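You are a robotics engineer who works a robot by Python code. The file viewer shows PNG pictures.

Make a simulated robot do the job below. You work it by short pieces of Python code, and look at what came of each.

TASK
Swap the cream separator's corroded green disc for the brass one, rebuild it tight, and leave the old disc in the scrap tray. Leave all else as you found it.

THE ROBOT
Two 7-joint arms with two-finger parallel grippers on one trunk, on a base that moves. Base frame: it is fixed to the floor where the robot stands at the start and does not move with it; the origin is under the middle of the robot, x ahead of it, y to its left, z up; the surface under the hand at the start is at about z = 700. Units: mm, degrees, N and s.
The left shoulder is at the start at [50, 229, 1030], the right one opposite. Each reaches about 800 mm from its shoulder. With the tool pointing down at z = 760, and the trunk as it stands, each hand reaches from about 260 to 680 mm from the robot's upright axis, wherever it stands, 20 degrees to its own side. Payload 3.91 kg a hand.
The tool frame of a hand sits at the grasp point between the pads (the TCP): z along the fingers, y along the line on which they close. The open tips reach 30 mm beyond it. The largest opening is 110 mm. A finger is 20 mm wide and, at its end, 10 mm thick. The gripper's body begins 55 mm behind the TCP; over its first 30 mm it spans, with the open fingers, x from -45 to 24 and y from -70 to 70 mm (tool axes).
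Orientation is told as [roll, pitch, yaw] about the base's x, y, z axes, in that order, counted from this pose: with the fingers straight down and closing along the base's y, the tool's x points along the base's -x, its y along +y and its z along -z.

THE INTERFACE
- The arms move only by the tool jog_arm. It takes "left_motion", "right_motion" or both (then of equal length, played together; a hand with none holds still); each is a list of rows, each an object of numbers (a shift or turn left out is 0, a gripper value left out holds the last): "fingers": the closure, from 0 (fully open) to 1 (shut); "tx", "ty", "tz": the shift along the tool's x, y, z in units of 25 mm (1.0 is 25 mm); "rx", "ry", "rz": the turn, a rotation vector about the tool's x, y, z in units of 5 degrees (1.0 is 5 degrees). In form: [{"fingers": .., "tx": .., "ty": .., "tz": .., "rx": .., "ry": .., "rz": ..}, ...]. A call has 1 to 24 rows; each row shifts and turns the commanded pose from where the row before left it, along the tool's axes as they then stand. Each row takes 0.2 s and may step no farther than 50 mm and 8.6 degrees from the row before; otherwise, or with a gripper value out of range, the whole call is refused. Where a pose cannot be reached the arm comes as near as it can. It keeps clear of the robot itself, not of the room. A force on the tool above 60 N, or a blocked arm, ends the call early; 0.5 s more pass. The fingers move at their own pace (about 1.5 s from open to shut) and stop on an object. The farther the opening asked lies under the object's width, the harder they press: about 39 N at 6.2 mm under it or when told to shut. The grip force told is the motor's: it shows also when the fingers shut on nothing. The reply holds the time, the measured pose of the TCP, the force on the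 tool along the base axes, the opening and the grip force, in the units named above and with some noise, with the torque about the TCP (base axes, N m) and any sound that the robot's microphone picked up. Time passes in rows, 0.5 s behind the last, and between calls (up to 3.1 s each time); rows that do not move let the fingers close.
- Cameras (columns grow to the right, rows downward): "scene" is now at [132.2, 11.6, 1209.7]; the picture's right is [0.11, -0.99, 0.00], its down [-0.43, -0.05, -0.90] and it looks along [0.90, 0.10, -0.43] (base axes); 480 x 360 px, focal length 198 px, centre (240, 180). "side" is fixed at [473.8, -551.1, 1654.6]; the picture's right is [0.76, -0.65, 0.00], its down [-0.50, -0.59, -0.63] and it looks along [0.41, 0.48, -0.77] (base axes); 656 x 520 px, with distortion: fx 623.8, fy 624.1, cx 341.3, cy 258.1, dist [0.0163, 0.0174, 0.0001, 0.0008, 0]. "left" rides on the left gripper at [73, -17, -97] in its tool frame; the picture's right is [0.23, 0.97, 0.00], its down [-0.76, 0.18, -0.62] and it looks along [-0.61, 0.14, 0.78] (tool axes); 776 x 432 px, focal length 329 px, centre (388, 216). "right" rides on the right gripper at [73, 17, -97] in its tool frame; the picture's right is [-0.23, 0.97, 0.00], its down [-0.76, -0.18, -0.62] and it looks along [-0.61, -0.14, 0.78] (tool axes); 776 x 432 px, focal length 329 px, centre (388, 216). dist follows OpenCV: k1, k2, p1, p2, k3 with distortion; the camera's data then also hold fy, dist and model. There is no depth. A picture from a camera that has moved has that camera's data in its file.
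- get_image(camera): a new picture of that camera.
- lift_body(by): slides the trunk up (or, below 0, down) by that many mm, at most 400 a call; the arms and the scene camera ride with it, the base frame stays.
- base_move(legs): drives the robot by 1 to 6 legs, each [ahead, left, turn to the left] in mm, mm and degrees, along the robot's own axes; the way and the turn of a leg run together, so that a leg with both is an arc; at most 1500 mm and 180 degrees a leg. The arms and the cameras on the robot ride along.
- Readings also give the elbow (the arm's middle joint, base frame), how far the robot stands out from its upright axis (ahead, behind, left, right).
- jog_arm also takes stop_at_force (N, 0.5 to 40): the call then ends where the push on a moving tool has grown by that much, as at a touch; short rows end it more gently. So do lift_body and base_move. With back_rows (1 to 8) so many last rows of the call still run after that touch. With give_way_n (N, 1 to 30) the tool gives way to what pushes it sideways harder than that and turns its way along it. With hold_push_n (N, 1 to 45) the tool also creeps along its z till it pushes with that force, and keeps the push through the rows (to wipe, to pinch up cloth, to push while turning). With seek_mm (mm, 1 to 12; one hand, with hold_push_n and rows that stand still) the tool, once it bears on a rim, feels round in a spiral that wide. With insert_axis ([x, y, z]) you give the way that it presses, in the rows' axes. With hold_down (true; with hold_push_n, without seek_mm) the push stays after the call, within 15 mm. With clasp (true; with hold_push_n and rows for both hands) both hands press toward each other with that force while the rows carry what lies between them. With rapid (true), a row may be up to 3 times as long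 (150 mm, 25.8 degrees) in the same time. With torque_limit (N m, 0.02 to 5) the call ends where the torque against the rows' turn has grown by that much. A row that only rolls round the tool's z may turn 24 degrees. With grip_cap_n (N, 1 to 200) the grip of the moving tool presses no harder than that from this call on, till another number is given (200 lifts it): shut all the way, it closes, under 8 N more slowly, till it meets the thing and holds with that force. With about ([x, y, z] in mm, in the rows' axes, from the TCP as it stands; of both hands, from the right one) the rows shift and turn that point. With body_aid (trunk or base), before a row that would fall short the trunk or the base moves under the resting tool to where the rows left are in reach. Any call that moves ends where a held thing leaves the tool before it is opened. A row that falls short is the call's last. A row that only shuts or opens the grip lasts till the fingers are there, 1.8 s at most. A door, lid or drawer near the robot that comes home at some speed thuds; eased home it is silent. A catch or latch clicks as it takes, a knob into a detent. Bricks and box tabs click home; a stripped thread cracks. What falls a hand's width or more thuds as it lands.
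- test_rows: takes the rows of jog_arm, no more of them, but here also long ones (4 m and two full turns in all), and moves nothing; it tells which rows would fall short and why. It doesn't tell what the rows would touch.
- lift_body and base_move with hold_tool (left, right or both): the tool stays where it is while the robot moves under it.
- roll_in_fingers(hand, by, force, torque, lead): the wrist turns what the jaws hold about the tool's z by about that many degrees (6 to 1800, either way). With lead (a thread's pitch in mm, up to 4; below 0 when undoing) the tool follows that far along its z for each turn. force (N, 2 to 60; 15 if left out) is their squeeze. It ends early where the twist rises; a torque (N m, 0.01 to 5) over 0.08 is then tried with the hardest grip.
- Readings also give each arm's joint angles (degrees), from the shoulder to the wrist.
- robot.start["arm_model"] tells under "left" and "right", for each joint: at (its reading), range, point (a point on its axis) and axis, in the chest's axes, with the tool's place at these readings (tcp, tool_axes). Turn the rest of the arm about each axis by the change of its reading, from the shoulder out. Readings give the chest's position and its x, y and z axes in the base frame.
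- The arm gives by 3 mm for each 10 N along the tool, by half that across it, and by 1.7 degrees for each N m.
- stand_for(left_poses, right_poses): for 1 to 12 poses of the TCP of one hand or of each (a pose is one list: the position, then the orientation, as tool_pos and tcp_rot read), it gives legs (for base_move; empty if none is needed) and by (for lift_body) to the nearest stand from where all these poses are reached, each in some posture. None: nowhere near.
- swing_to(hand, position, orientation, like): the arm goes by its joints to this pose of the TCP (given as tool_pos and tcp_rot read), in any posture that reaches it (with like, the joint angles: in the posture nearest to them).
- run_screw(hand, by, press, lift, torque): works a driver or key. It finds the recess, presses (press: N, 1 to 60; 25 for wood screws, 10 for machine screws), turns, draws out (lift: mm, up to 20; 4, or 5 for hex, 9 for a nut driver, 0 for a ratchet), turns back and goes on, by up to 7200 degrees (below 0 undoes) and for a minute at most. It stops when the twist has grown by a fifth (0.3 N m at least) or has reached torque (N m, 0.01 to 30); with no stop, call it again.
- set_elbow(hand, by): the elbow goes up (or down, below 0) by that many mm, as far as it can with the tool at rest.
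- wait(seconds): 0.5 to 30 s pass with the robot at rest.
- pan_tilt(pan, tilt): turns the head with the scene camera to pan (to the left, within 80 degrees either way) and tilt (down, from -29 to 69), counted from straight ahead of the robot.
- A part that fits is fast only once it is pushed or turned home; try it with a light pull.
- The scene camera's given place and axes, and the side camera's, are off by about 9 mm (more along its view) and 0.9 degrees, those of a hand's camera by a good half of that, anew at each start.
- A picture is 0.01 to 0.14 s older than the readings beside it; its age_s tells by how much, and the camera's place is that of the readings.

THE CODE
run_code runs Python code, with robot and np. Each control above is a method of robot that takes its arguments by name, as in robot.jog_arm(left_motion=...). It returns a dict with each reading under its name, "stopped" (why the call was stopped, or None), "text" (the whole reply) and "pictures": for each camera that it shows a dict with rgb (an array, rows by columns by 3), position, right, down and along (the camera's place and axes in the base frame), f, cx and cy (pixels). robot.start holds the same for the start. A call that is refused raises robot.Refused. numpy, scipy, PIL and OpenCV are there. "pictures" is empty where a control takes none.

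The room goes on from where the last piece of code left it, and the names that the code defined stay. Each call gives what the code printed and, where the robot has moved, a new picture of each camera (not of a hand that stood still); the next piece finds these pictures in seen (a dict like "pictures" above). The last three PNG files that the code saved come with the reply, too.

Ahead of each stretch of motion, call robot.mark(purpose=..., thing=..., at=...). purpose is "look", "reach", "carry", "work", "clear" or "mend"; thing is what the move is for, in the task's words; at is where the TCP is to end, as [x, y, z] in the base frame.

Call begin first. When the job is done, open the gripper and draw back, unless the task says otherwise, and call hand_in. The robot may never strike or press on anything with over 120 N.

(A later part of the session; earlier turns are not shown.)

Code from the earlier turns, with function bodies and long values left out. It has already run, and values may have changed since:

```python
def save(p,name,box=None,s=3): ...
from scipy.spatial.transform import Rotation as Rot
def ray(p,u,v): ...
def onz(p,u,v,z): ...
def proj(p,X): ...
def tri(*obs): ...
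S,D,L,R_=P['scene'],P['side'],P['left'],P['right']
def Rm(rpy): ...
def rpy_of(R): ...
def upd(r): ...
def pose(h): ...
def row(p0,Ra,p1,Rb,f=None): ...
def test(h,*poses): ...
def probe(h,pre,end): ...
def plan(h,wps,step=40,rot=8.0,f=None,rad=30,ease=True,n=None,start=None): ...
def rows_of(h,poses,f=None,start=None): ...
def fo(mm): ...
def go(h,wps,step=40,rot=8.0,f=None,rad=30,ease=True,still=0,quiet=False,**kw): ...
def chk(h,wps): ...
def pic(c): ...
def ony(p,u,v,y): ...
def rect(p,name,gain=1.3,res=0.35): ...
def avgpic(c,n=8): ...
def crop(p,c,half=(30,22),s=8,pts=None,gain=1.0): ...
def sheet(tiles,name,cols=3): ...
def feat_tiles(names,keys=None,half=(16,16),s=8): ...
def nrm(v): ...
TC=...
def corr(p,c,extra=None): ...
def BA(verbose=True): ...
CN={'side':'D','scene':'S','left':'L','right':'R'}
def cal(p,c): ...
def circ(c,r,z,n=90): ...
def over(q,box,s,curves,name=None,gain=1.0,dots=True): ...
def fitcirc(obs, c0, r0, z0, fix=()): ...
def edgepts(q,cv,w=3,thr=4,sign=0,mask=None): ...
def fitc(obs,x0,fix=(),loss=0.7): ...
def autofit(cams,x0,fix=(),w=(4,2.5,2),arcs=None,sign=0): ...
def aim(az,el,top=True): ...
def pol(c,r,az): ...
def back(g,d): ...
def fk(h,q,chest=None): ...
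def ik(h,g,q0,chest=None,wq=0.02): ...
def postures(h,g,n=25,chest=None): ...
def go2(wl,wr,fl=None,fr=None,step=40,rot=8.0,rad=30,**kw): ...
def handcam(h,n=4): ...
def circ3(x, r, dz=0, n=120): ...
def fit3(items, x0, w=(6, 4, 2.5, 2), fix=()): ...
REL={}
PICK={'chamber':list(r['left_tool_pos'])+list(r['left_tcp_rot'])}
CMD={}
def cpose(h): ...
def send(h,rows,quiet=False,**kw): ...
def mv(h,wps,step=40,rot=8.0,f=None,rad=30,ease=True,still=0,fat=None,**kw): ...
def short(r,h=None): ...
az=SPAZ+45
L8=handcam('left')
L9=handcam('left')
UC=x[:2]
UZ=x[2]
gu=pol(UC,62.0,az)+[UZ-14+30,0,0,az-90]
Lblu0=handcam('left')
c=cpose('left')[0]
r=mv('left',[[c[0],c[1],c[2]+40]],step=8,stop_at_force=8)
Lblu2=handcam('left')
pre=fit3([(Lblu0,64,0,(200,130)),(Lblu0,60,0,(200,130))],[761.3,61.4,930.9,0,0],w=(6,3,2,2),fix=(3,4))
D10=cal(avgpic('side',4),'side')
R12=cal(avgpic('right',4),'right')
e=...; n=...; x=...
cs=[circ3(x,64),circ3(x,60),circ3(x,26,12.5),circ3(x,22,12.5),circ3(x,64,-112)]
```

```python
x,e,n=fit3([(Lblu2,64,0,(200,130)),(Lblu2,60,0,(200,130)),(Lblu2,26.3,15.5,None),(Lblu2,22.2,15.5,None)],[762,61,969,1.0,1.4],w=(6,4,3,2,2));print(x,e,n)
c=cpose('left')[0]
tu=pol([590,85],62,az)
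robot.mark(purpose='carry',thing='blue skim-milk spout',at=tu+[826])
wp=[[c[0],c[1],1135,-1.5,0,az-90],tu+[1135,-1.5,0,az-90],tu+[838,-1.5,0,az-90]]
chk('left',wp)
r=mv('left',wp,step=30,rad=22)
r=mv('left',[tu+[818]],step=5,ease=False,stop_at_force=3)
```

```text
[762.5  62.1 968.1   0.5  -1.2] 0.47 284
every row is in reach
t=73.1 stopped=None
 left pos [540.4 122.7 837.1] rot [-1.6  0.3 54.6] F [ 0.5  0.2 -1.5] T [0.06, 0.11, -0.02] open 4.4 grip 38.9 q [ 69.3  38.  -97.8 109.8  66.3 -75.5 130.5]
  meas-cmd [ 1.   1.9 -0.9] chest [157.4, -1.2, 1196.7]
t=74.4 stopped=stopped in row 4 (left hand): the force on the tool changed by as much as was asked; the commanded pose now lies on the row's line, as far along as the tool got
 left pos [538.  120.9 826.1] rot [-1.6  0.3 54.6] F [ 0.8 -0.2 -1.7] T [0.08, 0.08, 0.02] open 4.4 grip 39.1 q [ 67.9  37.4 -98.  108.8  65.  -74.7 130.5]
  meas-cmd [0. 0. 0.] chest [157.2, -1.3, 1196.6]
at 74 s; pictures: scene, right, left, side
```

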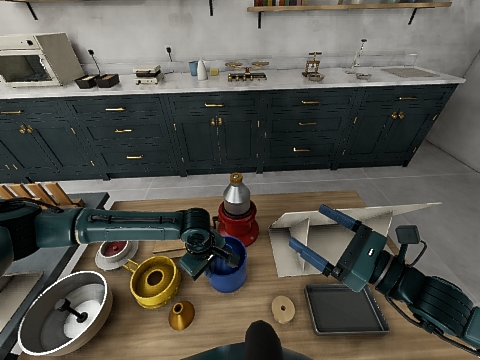

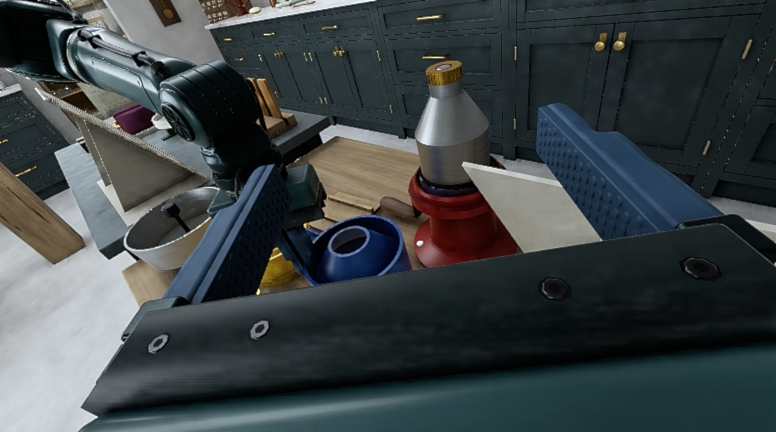

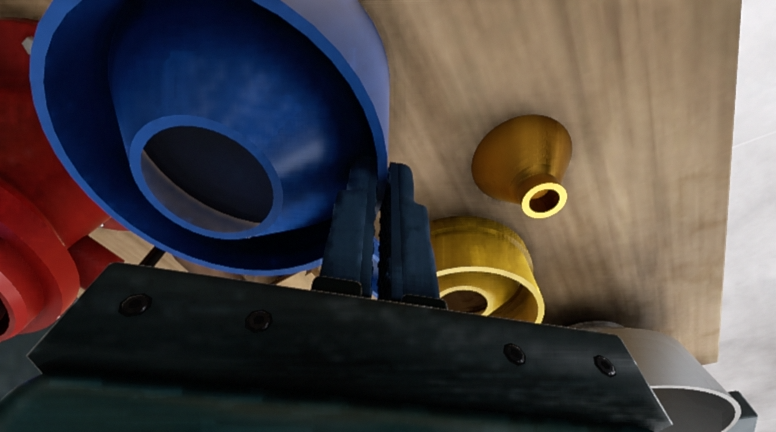

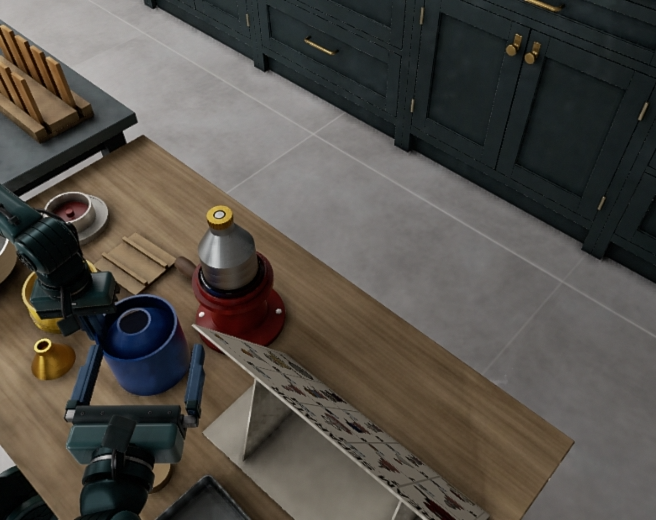

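```python
D11=cal(avgpic('side',8),'side');R13=cal(avgpic('right',6),'right');S11=cal(avgpic('scene',4),'scene');Lblu3=handcam('left')
SP=np.array([762,61.3])
cs=[circ(SP,18.6,973),circ(SP,18.6,959),circ(SP,17,943),circ(SP,42,895),circ(SP,42,838),circ(SP,47,830)]
sheet([over(D11,(180,195,290,320),7,cs,gain=1.5),over(R13,(395,50,505,220),6,cs,gain=1.5)],'a.png',2)
sheet([over(D11,(180,195,290,320),7,[],gain=1.8),over(R13,(395,50,505,220),6,[],gain=1.8)],'b.png',2)
print(autofit([Lblu3,D11,R_ and cal(R_,'right')],[461.3,197.9,13,750],w=(5,3,2)),autofit([Lblu3],[461.3,197.9,13,750],w=(5,3,2),fix=(3,)),autofit([Lblu3,L9,D11],[461.3,197.9,36,700],w=(5,3,2),arcs=[(200,30),(200,20),(220,30)]))
```

```text
given cam in tool [ 72.  -17.2 -97.4]
(array([460.6, 199.5,  11.5, 745.6]), 0.4, 277) (array([461.4, 198.7,  13.6, 750. ]), 0.23, 120) (array([461.1, 199.3,  36.9, 696.7]), 0.23, 181)
at 74 s; pictures: a.png, b.png
```

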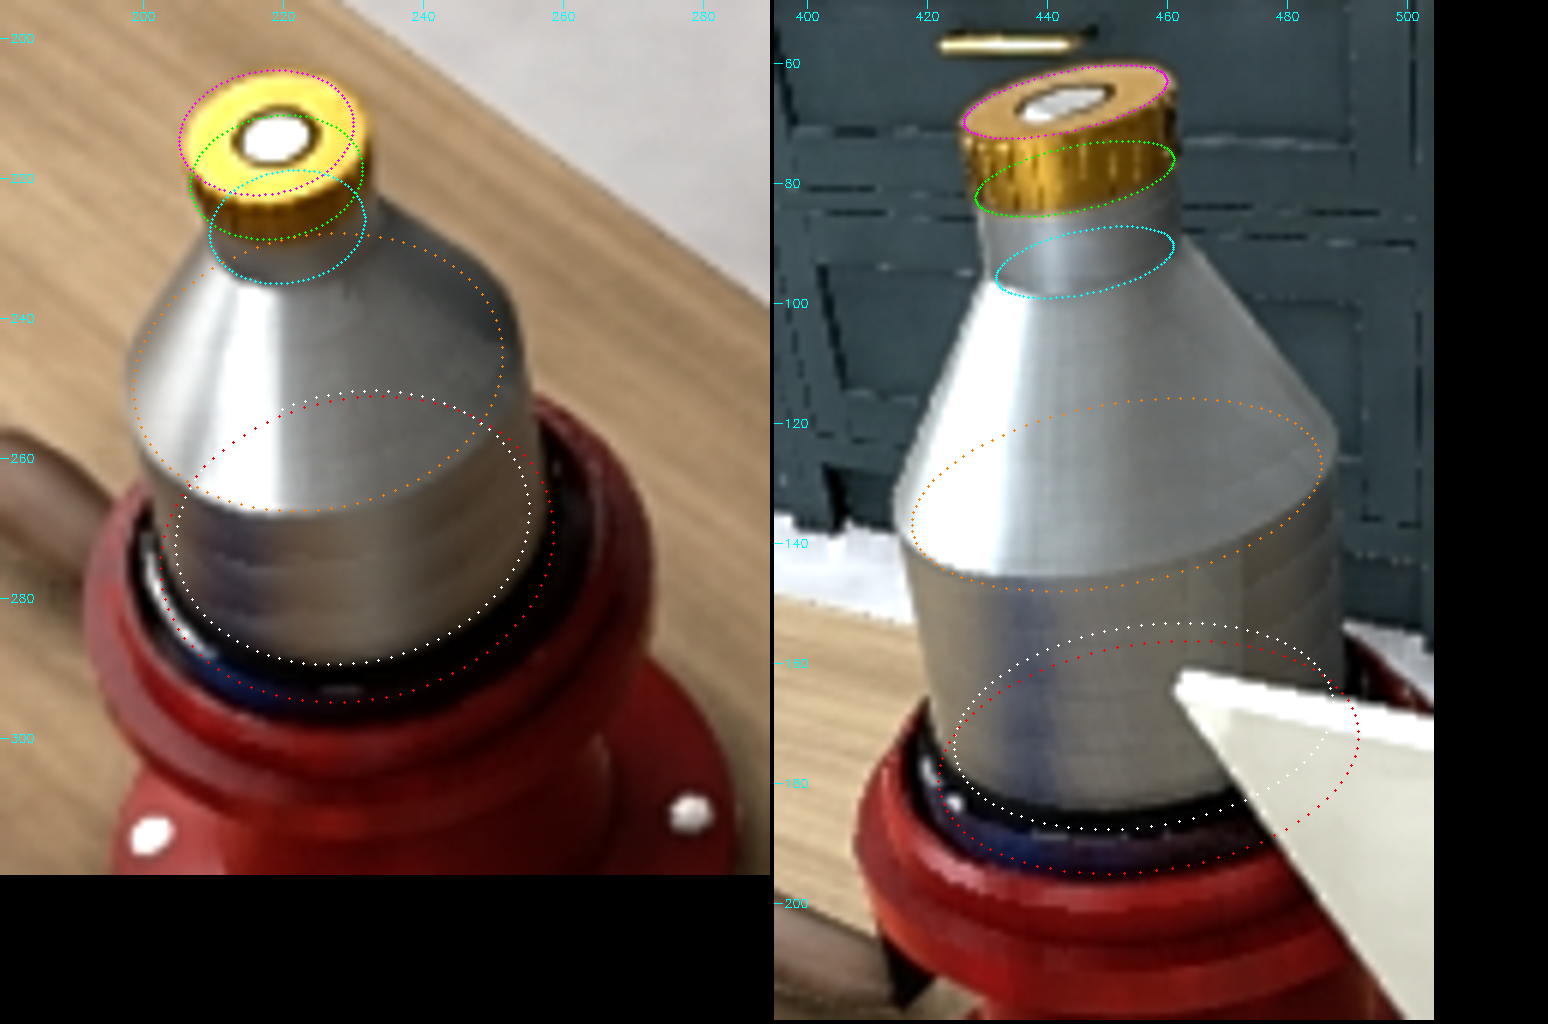

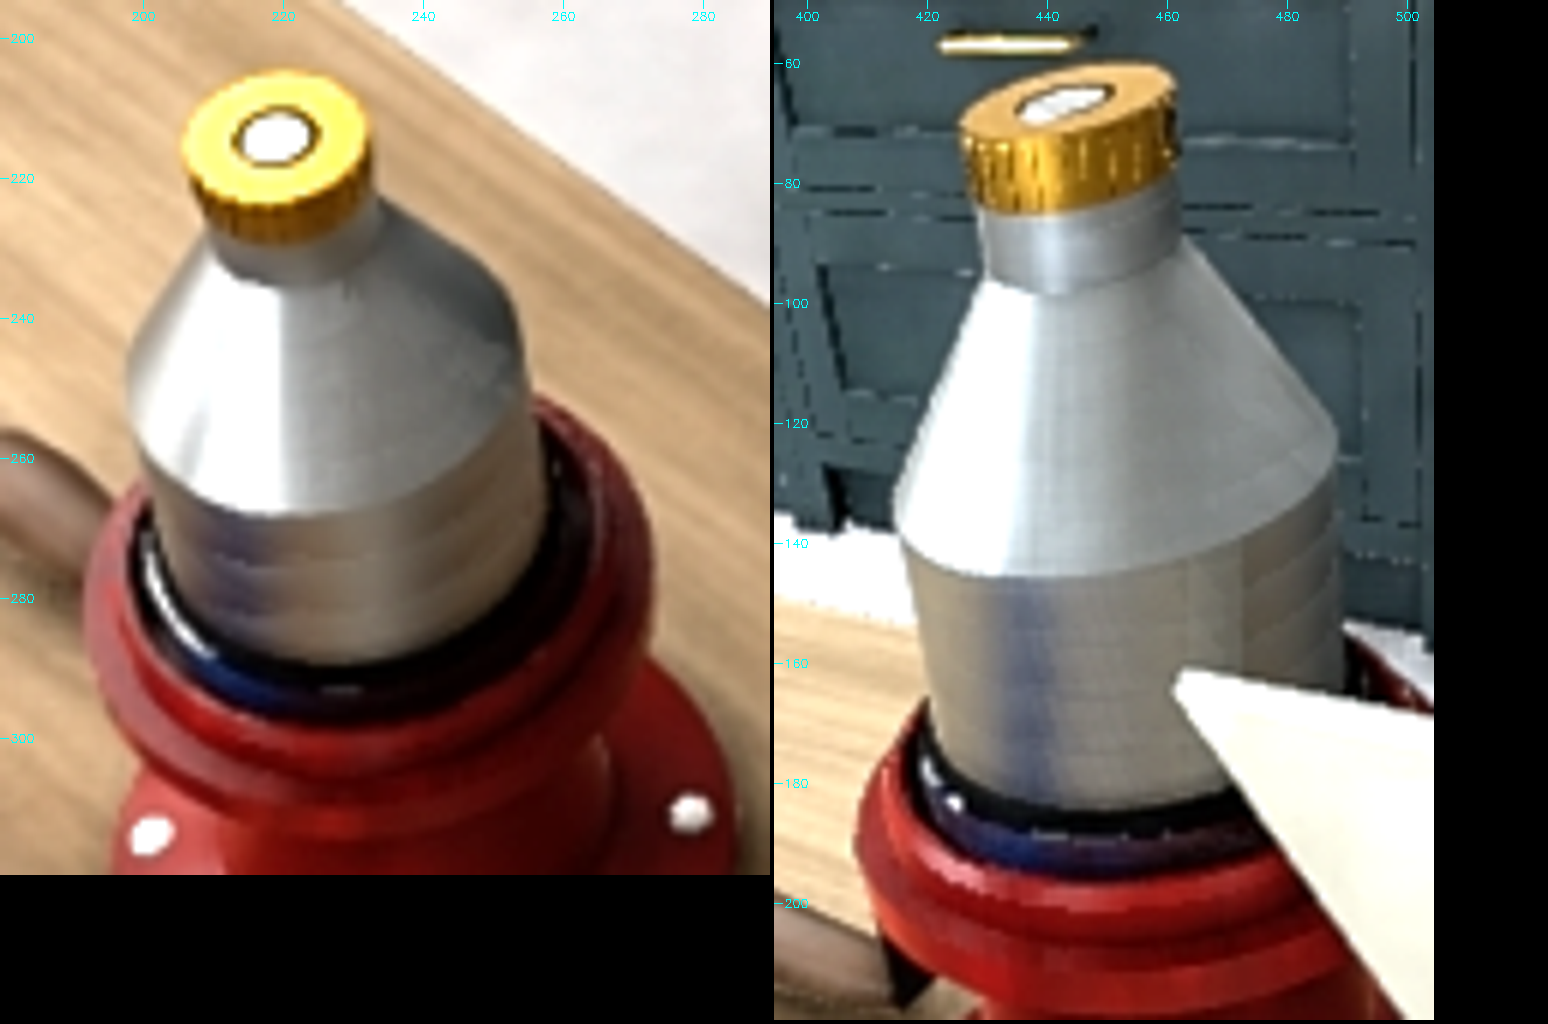

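```python
robot.mark(purpose='clear',thing='blue skim-milk spout',at=[538,121,880])
r=send('left',[{'tz':1.0/25},{'fingers':fo(11)}])
REL['blue']=list(r['left_tool_pos'])+list(r['left_tcp_rot']);CMD['left']=pose('left')
Lblu4=handcam('left')
p=REL['blue']
robot.mark(purpose='reach',thing='drum nut',at=[762,61.3,1020])
wp=[[p[0],p[1],900,0,0,50],[660,95,1040,0,0,0],[762,61.3,1045,0,0,-45],[762,61.3,1020,0,0,-50]]
chk('left',wp)
r=mv('left',wp,step=36,rot=8.4,rad=40,fat={3:fo(54)},still=2)
L10=handcam('left')
a=autofit([L10],[762,61.3,18.6,973],fix=(3,),w=(6,3,2));print('nut',a)
b=autofit([L10,L8,L9,Lblu0],[762,61.3,18.6,973],w=(6,3,2));print('nut all',b)
over(L10,(280,40,480,240),5,[circ(a[0][:2],a[0][2],a[0][3])],'a.png',1.3)
```

```text
t=75.2 stopped=None
 left pos [539.4 121.9 823.7] rot [-1.6  0.3 54.6] F [1.1 0.1 0.1] T [-0.04, 0.02, -0.04] open 11.2 grip 0.3 q [ 67.7  37.3 -98.1 108.5  64.8 -74.5 130.4]
  meas-cmd [ 1.4  1.  -1.4] chest [157.4, -1.3, 1196.7]
given cam in tool [ 73.9 -17.7 -97.9]
every row is in reach
t=78.8 stopped=None
 left pos [ 762.3   60.1 1020.3] rot [  0.   0. -50.] F [-0.1  0.4  0.1] T [-0.01, 0.0, -0.02] open 53.6 grip 0.1 q [ 89.8   5.1 -85.8  44.7  87.  -92.8 -10.5]
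  meas-cmd [ 0.3 -1.2  0.3] chest [157.2, -1.3, 1196.7]
given cam in tool [ 73.7 -16.6 -97.9]
nut (array([763.8,  61.2,  18.8, 973. ]), 0.45, 116)
nut all (array([760.7,  63. ,  18.5, 973.8]), 0.56, 313)
at 79 s; pictures: scene, right, left, side, a.png
```

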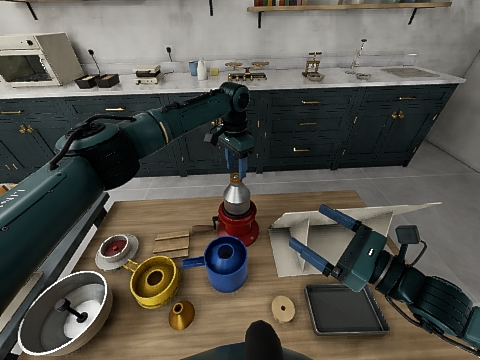

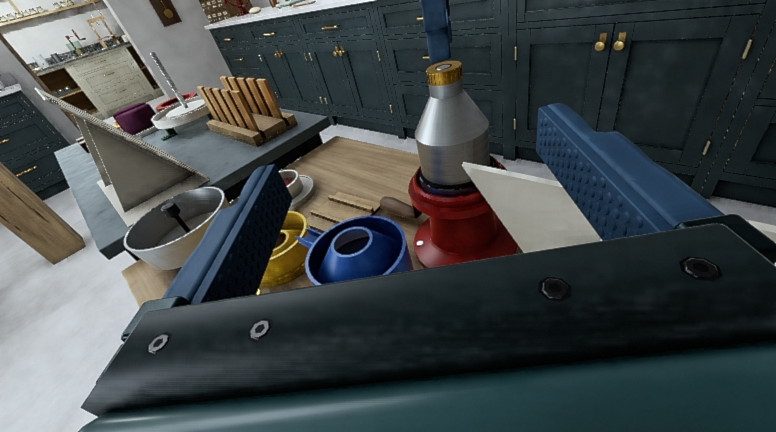

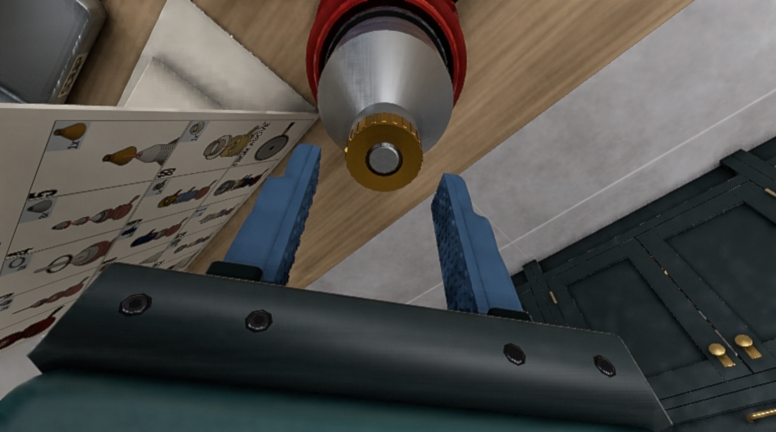

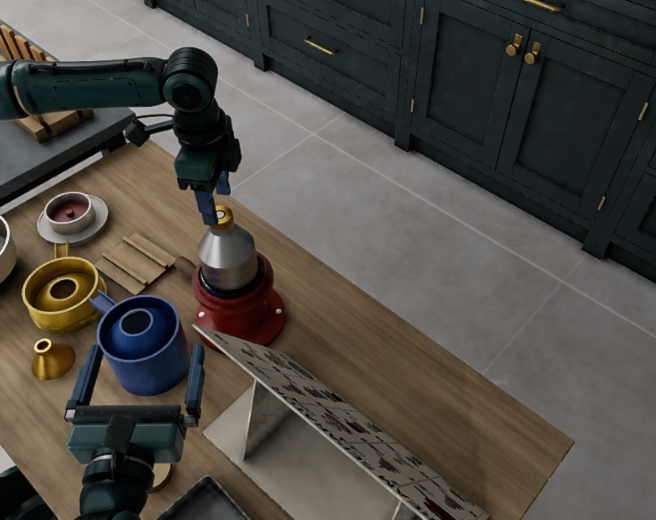

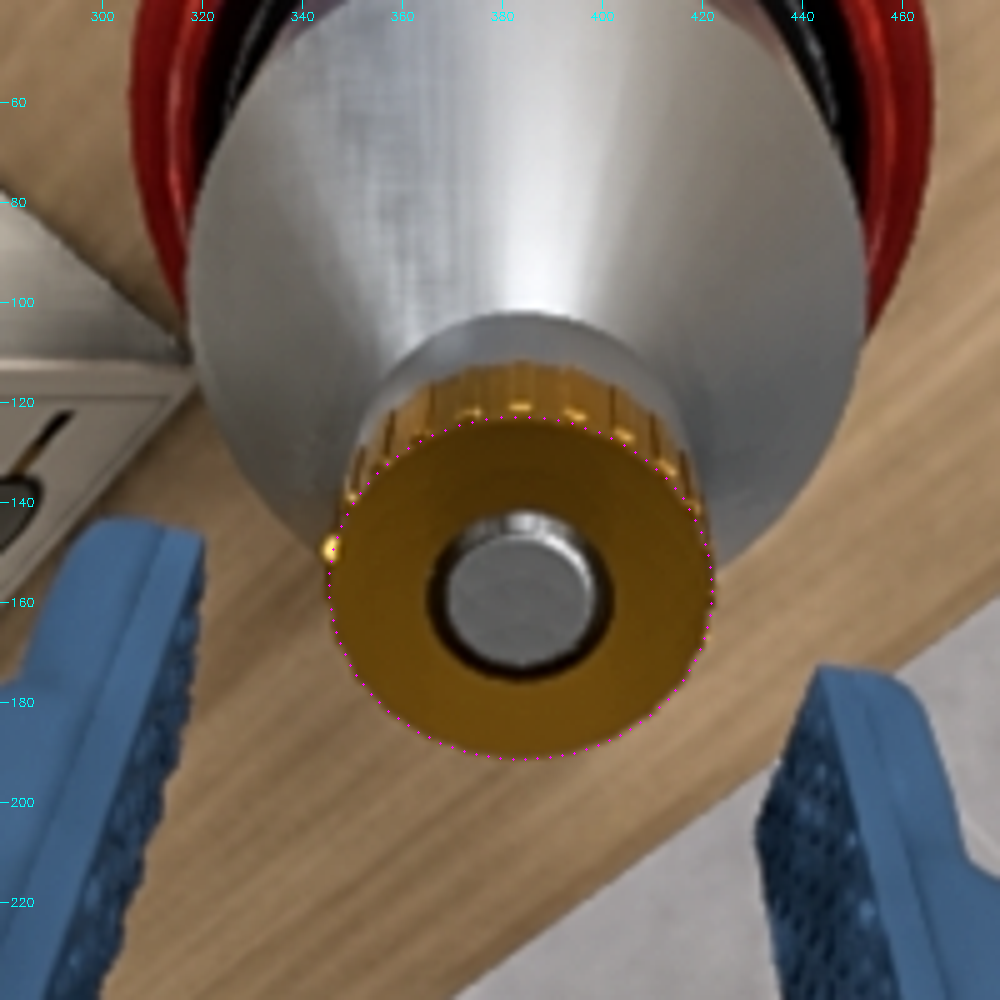

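```python
NC=np.array([763.0,61.4])
CMD['left']=pose('left')
robot.mark(purpose='reach',thing='drum nut',at=[*NC,991])
r=mv('left',[[*NC,991,0,0,-50]],step=14,f=fo(46),still=2)
for i in range(3):
    g=robot.get_image(camera='left');print(g['pictures']['left']['position'],g['taken'] if i==0 else '')
L11=handcam('left')
a=autofit([L11],[763,61.3,18.8,973],fix=(3,),w=(6,3,2));print('nut',a)
print(autofit([L11],[763,61.3,18.8,973],fix=(2,),w=(6,3,2)),autofit([L10],[763,61.3,18.8,973],fix=(2,),w=(6,3,2)))
over(L11,(280,80,480,280),5,[circ(a[0][:2],a[0][2],a[0][3])],'a.png',1.3)
R14=cal(avgpic('right',4),'right');over(R14,(395,30,505,120),9,[],'b.png',1.5)
```

```text
t=80.1 stopped=None
 left pos [762.6  62.8 989.6] rot [  0.   0. -50.] F [-0.8 -0.1  0.3] T [0.04, 0.0, 0.0] open 45.4 grip 0.1 q [ 87.5   5.  -88.2  44.1  87.2 -89.3 -10.9]
  meas-cmd [-0.4  1.4 -1.4] chest [156.0, 0.3, 1197.3]
[ 703.5  107.  1088.4] 
[ 703.5  107.  1088.4] 
[ 703.5  107.  1088.4] 
given cam in tool [ 71.8 -16.9 -98.8]
nut (array([762. ,  63.6,  18.6, 973. ]), 0.25, 104)
(array([762.6,  63.1,  18.8, 971.9]), 0.25, 104) (array([763.7,  61.3,  18.8, 973.3]), 0.42, 116)
at 80 s; pictures: scene, right, left, side, a.png, b.png
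```

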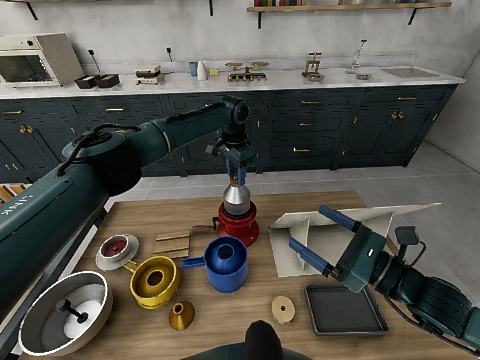

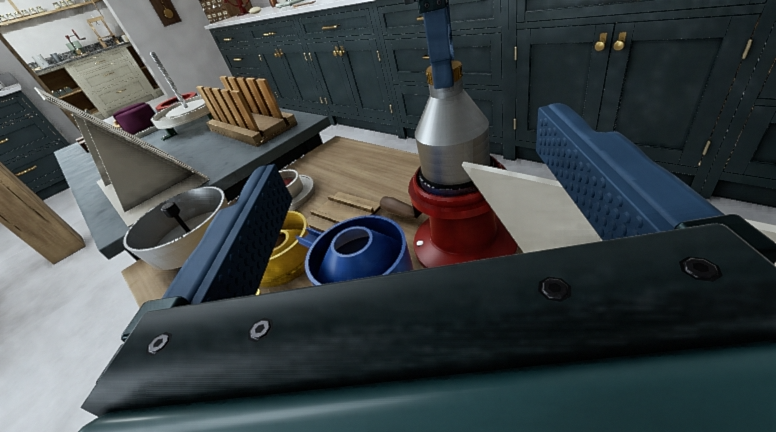

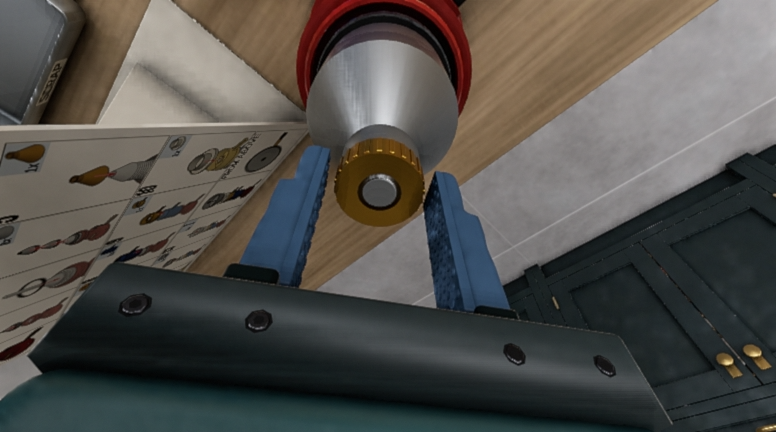

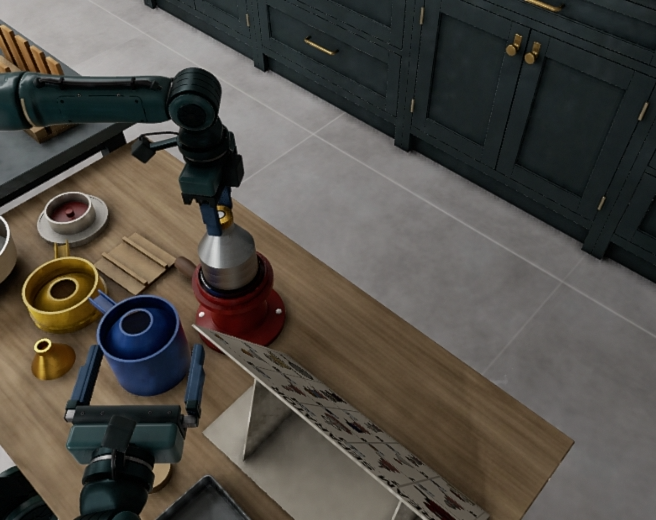

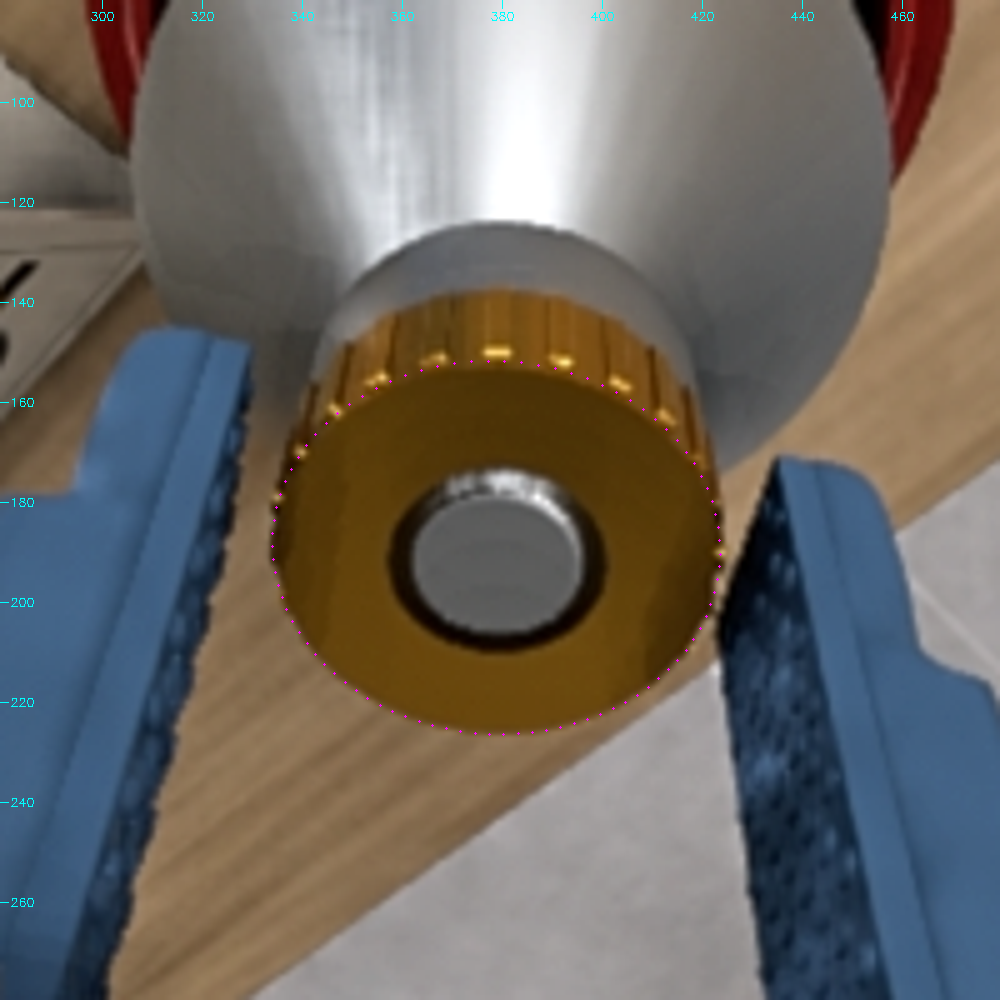

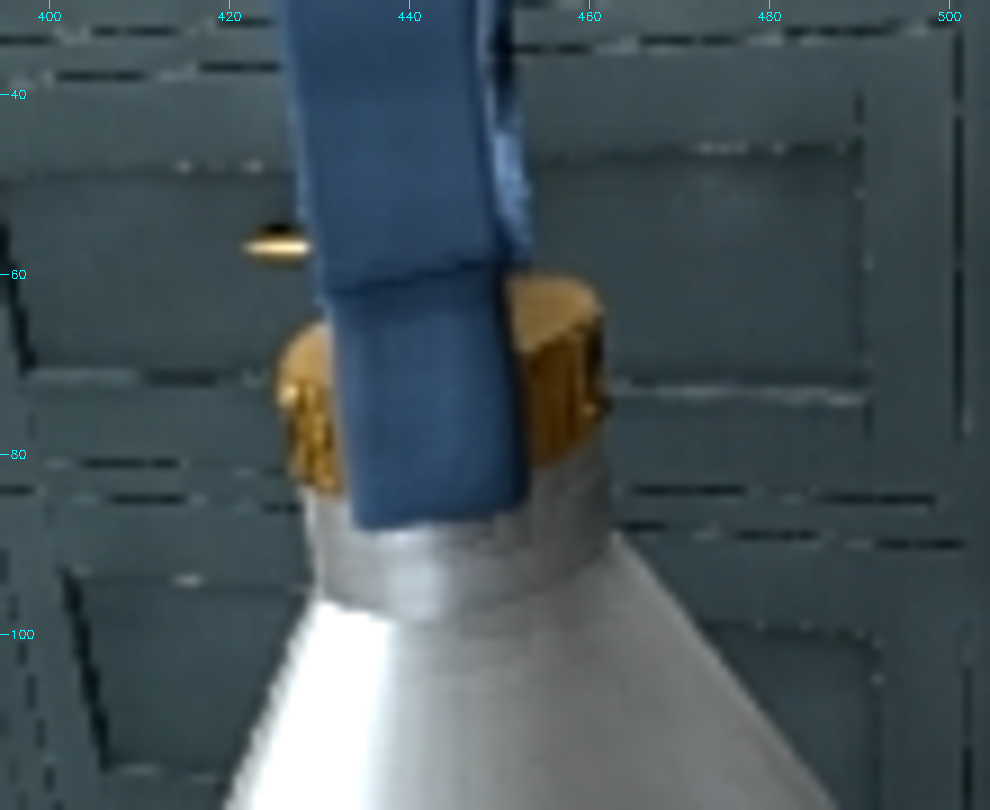

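```python
MOUNT={'left':np.array([72.6,-16.8,-97.4]),'right':np.array([72.6,16.8,-97.4])}
def tp(h,p=None):
    p=p or pic(h);t=TC[CN[h]]
    A=np.stack([p['right'],p['down'],p['along']],1);B=np.stack([t['right'],t['down'],t['along']],1)
    R=Rot.from_matrix(A@np.linalg.inv(B)).as_matrix()
    return p['position']-R@MOUNT[h],R
def handcam(h,n=4): return cal(avgpic(h,n),h)
def show(h):
    p,R=tp(h);print('  true',p,rpy_of(R),'cmd',cpose(h)[0],rpy_of(cpose(h)[1]))
def send(h,rows,quiet=False,**kw):
    k=int(np.ceil(len(rows)/24));m=int(np.ceil(len(rows)/k))
    for i in range(0,len(rows),m):
        p,R=cpose(h)
        r=upd(robot.jog_arm(**{h+'_motion':rows[i:i+m]},**kw))
        if r['stopped'] or 'hold_push_n' in kw or 'give_way_n' in kw:
            CMD[h]=tp(h);break
        for w in rows[i:i+m]:
            p=p+R@np.array([w.get('tx',0),w.get('ty',0),w.get('tz',0)])*25
            R=R@Rot.from_rotvec(np.array([w.get('rx',0),w.get('ry',0),w.get('rz',0)])*5.,degrees=True).as_matrix()
        CMD[h]=(p,R)
    if not quiet: short(r,h);show(h)
    return r
show('left');p,R=tp('right');print(p,R)
CMD['left']=tp('left')
robot.mark(purpose='work',thing='drum nut',at=[763.3,62.2,992.5])
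r=send('left',[{'tz':-1.2/25},{'fingers':1.0},{'tx':0},{'tx':0}])
r=send('left',[{'rz':-0.4} for i in range(8)],torque_limit=0.5)
```

```text
true [763.1  62.3 990.9] [ -0.1   0.  -49.8] cmd [763.   61.4 991. ] [  0.   0. -50.]
[ 538.6 -131.3 1015.6] [[ 0.   0.8  0.6]
 [ 0.  -0.6  0.8]
 [ 1.  -0.  -0. ]]
t=81.2 stopped=None
 left pos [761.6  60.9 993. ] rot [ -0.2   0.  -49.9] F [1.5 0.6 0.1] T [0.01, 0.03, 0.04] open 35.7 grip 39.1 q [ 87.6   5.  -87.9  44.1  87.3 -89.6 -10.8]
  true [762.7  62.  993.5] [ -0.2   0.1 -49.8] cmd [763.1  62.3 992.1] [ -0.1   0.  -49.8]
t=83.3 stopped=None
 left pos [761.6  60.5 993. ] rot [  0.1   0.2 -34.1] F [1.3 2.4 0.2] T [0.04, 0.0, -0.01] open 35.7 grip 38.1 q [ 87.4   4.8 -87.2  44.1  86.1 -90.1   5.2]
  true [762.8  62.3 992.4] [  0.2   0.2 -34. ] cmd [763.1  62.3 992.1] [ -0.1   0.1 -33.8]
at 83 s; pictures: scene, left, side
```

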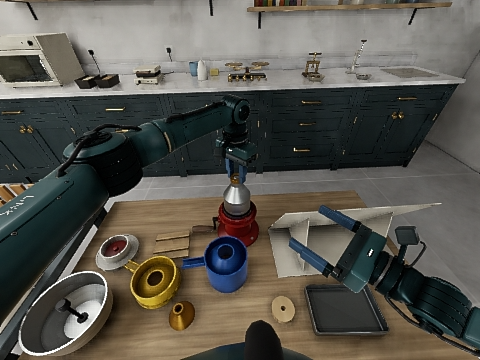

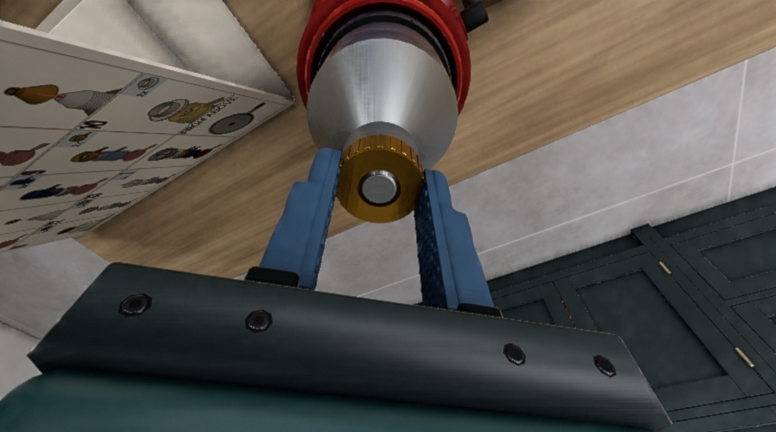

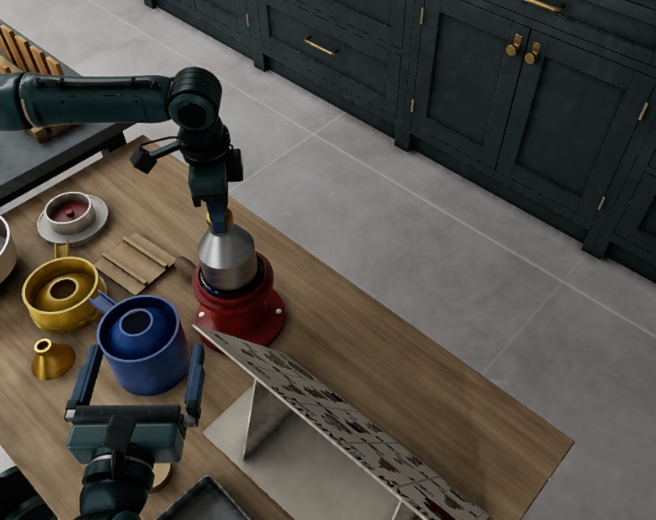

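```python
La=handcam('left')
r=send('left',[{'rz':-154/8/5,'tz':-0.9/8/25} for i in range(8)]+[{'tx':0},{'tx':0}],torque_limit=0.6)
Lb=handcam('left');R15=cal(avgpic('right',4),'right')
sheet([over(L11,(320,110,440,240),5,[],gain=1.5),over(La,(320,110,440,240),5,[],gain=1.5),over(Lb,(320,110,440,240),5,[],gain=1.5)],'a.png',3)
sheet([over(R13,(395,50,505,220),6,[],gain=1.5),over(R15,(395,50,505,220),6,[],gain=1.5)],'b.png',2)
```

```text
t=85.6 stopped=None
 left pos [761.7  60.7 992.9] rot [ -0.1  -0.5 120.3] F [-0.9  1.8 -0.3] T [0.12, 0.04, 0.03] open 35.5 grip 37.2 q [ 87.7   4.6 -87.2  43.9  86.2 -90.5 159.5]
  true [763.6  61.7 992.5] [ -0.2  -0.5 120.3] cmd [763.1  62.3 993. ] [  0.1  -0.  120.2]
at 86 s; pictures: scene, right, left, side, a.png, b.png
```

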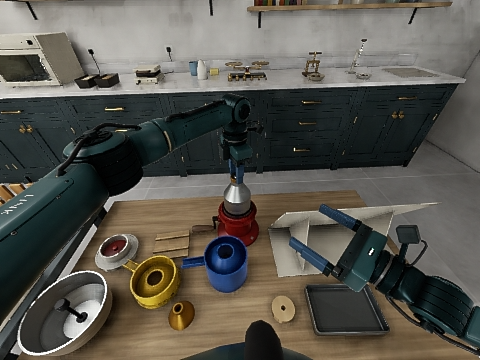

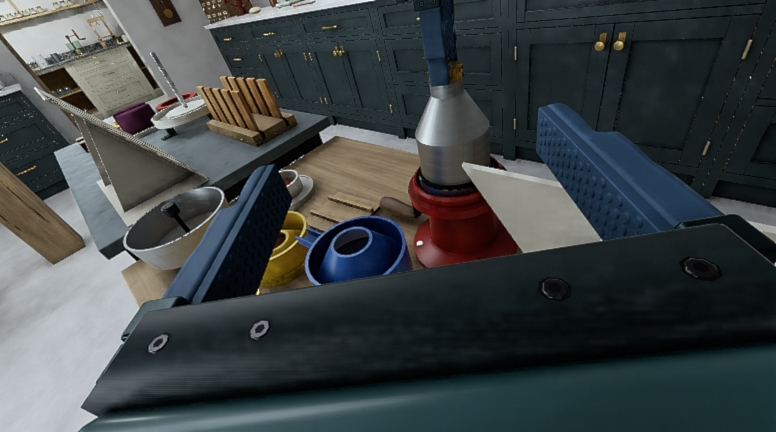

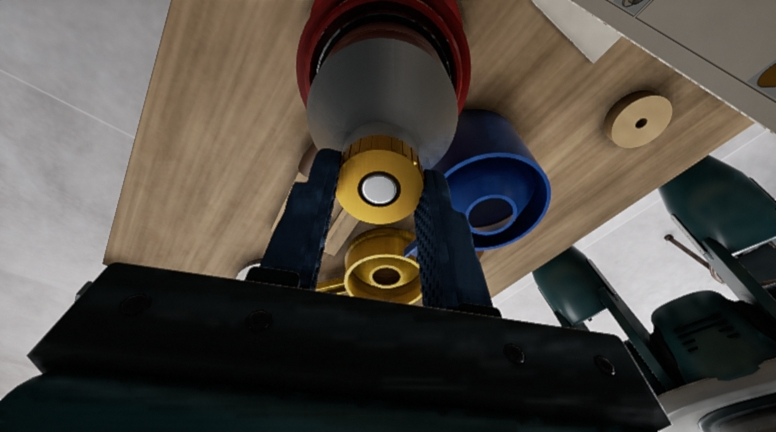

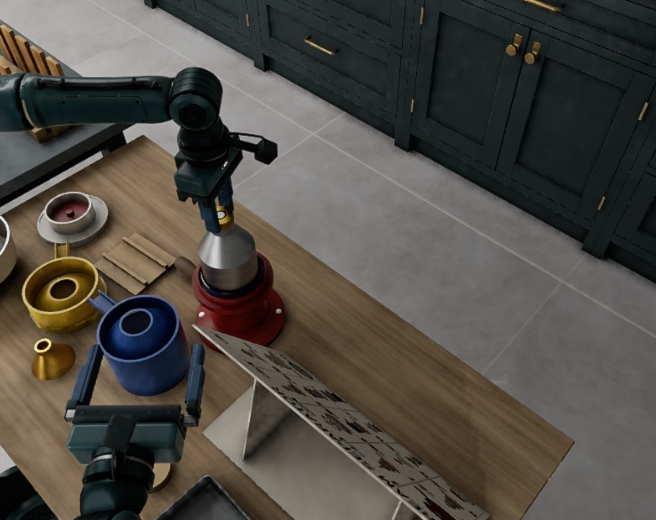

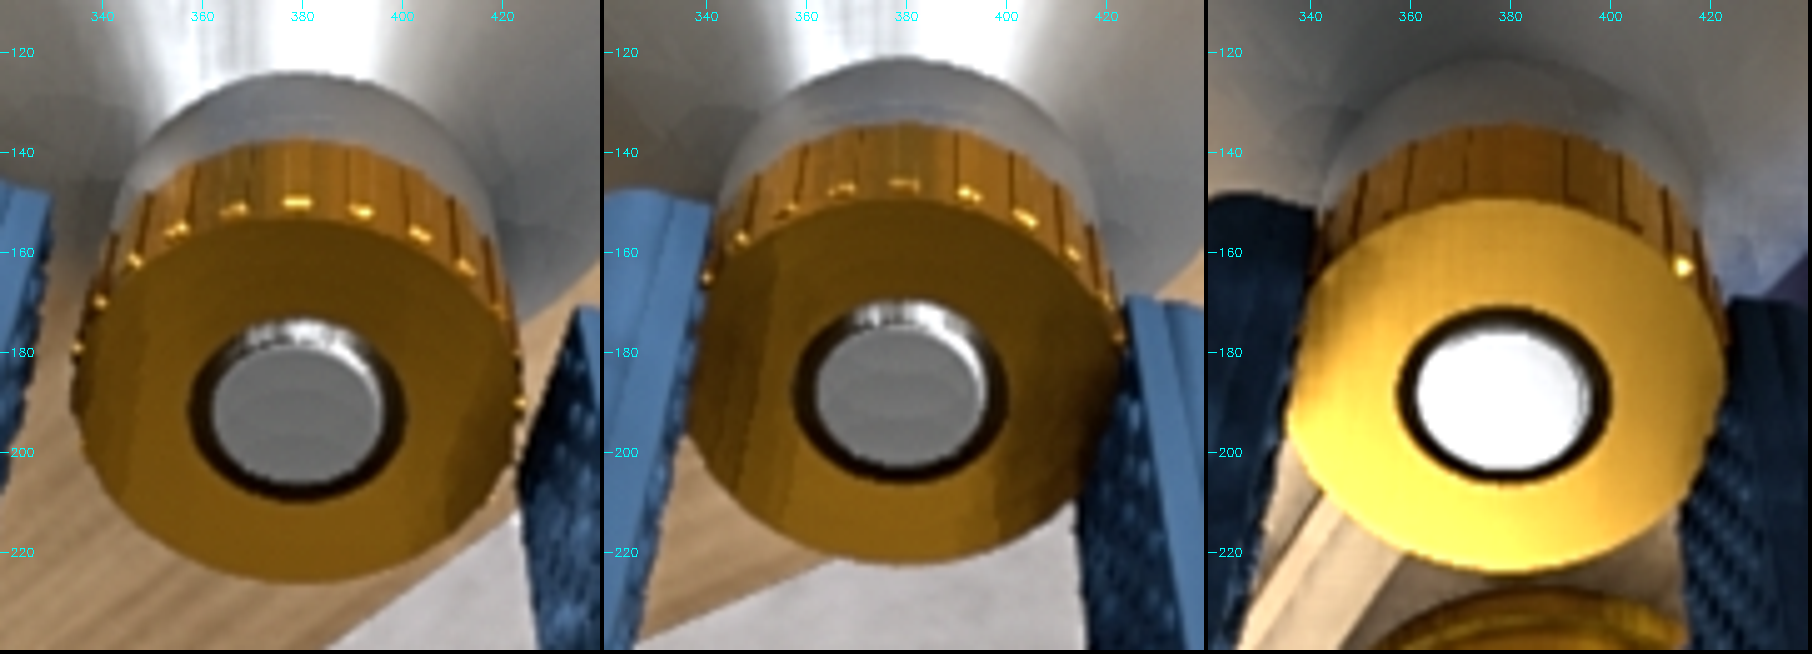

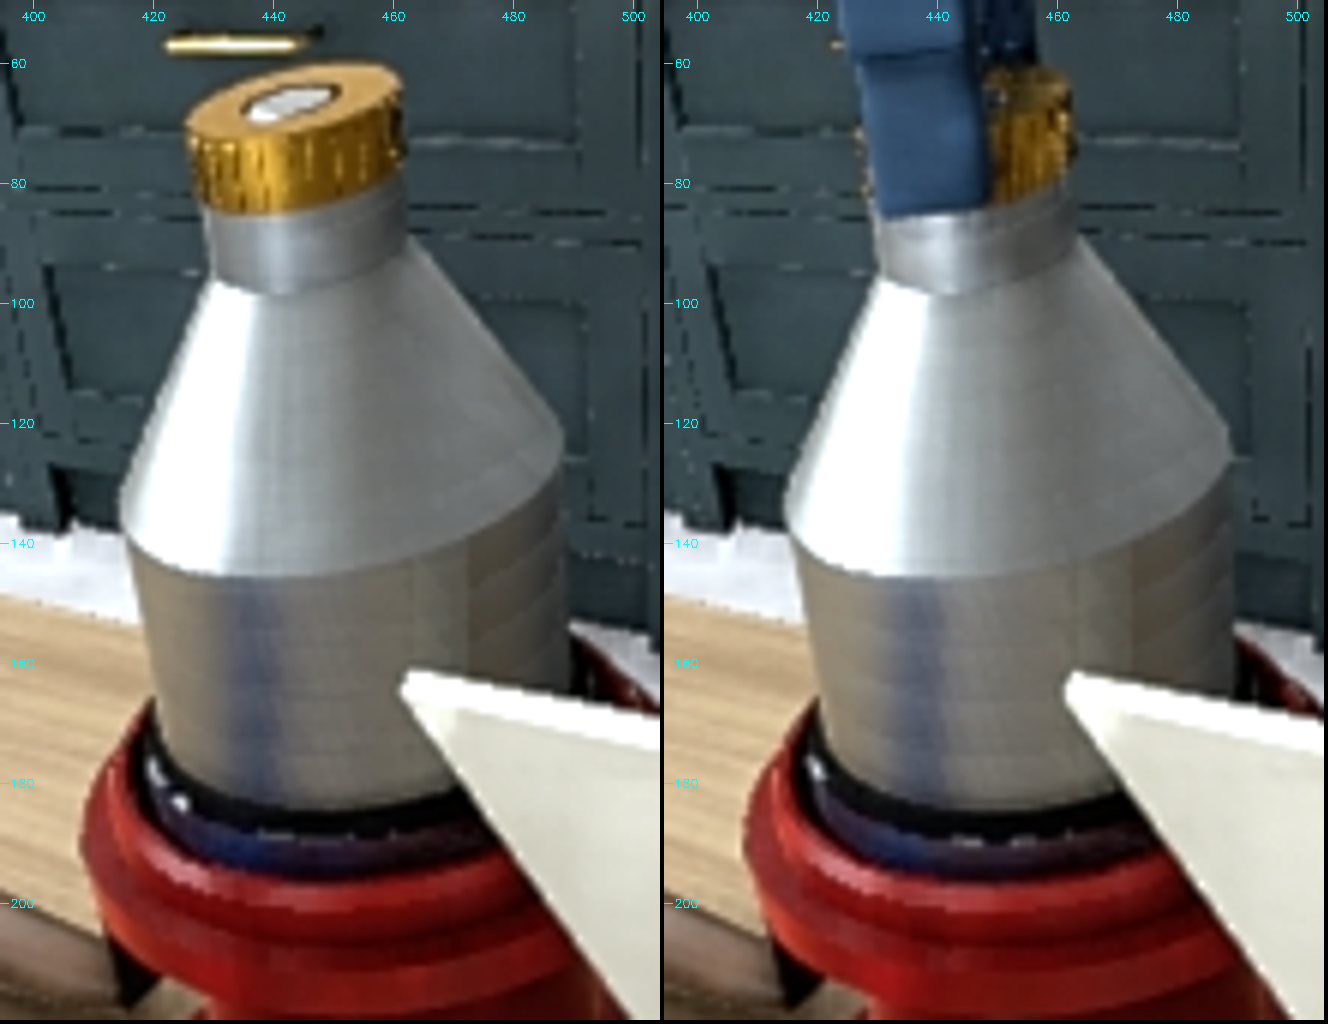

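```python
import matplotlib;matplotlib.use('Agg');import matplotlib.pyplot as plt
fig,ax=plt.subplots(3,1,figsize=(14,13))
for n,q in (('La',La),('Lb',Lb)):
    g=q['rgb'].astype(float)
    ax[0].plot(np.arange(108,232),g[108:232,376:383].mean((1,2)),'.-',label=n)
    ax[1].plot(np.arange(350,410),g[187:191,350:410].mean((0,2)),'.-',label=n)
for n,q in (('R13',R13),('R15',R15)):
    g=q['rgb'].astype(float);ax[2].plot(np.arange(55,110),g[55:110,452:457,0].mean(1)-g[55:110,452:457,2].mean(1),'.-',label=n)
for a in ax:a.legend();a.grid()
plt.savefig('a.png');plt.close()
D12=cal(avgpic('side',8),'side')
sheet([over(D11,(160,225,290,325),7,[],gain=2.2),over(D12,(160,225,290,325),7,[],gain=2.2)],'b.png',2)
```

```text
Traceback (most recent call last):
  File "code53", line 2, in <module>
    import matplotlib;matplotlib.use('Agg');import matplotlib.pyplot as plt
    ^^^^^^^^^^^^^^^^^
ModuleNotFoundError: No module named 'matplotlib'
at 86 s; pictures: none, as the robot has not moved
```

```python
def edges(v,x0,thr=6):
    d=np.diff(v);out=[]
    for i in range(1,len(d)-1):
        if abs(d[i])>thr and abs(d[i])>=abs(d[i-1]) and abs(d[i])>abs(d[i+1]):
            a,b,c=abs(d[i-1]),abs(d[i]),abs(d[i+1]);out.append((round(x0+i+.5+.5*(a-c)/(a-2*b+c),2),int(d[i])))
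    return [(float(a),b) for a,b in out]
for n,q in (('La',La),('Lb',Lb)):
    g=q['rgb'].astype(float)
    print(n,edges(g[0:232,376:383].mean((1,2)),0,3))
    print('  x',edges(g[187:191,350:410].mean((0,2)),350))
    print('  rb',edges((g[108:232,376:383,0]-g[108:232,376:383,2]).mean(1),108,8))
for n,q in (('R13',R13),('R15',R15)):
    g=q['rgb'].astype(float);print(n,edges((g[55:110,452:457,0]-g[55:110,452:457,2]).mean(1),55),edges(g[90:200,440:446].mean((1,2)),90))
D12=cal(avgpic('side',8),'side')
sheet([over(D11,(160,225,290,325),7,[],gain=2.2),over(D12,(160,225,290,325),7,[],gain=2.2)],'b.png',2)
```

```text
La [(1.78, -18), (10.4, 18), (12.45, 10), (14.62, -23), (21.65, 18), (27.28, 6), (29.62, -13), (38.18, 37), (40.41, -3), (120.78, -46), (130.21, -3), (134.19, -12), (145.78, 20), (149.4, -8), (170.17, 33), (174.33, 18), (193.25, -3), (202.69, -37), (206.31, 29), (222.61, 35)]
  x [(357.18, -14), (362.17, 33), (395.77, -51), (400.39, 17)]
  rb [(134.17, 18), (169.49, -16), (205.74, 29), (222.29, -21)]
Lb [(9.47, 3), (13.62, -5), (21.56, 5), (24.53, 3), (26.23, 3), (28.48, -6), (30.47, -3), (37.46, 15), (121.63, 4), (134.52, -7), (149.43, 32), (168.98, 4), (170.72, -49), (176.2, 61), (203.03, -107), (206.31, 64), (223.73, -73), (227.72, -7), (229.21, 7)]
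  x [(357.02, -58), (361.73, 102), (393.49, -41), (395.87, -57), (400.32, 49)]
  rb [(134.43, 14), (149.33, 11), (171.22, -35), (203.67, 9), (205.73, 53), (223.91, -34)]
R13 [(60.12, 25), (81.65, -15)] [(98.58, -8), (145.57, -24), (181.67, -6), (184.37, -22), (188.54, 31), (197.07, 23)]
R15 [(60.46, 10), (68.52, 9), (82.23, -13)] [(98.49, -15), (145.71, -17), (181.75, -8), (184.54, -26), (189.35, 26), (193.04, -7), (196.99, 25)]
at 86 s; pictures: b.png
```

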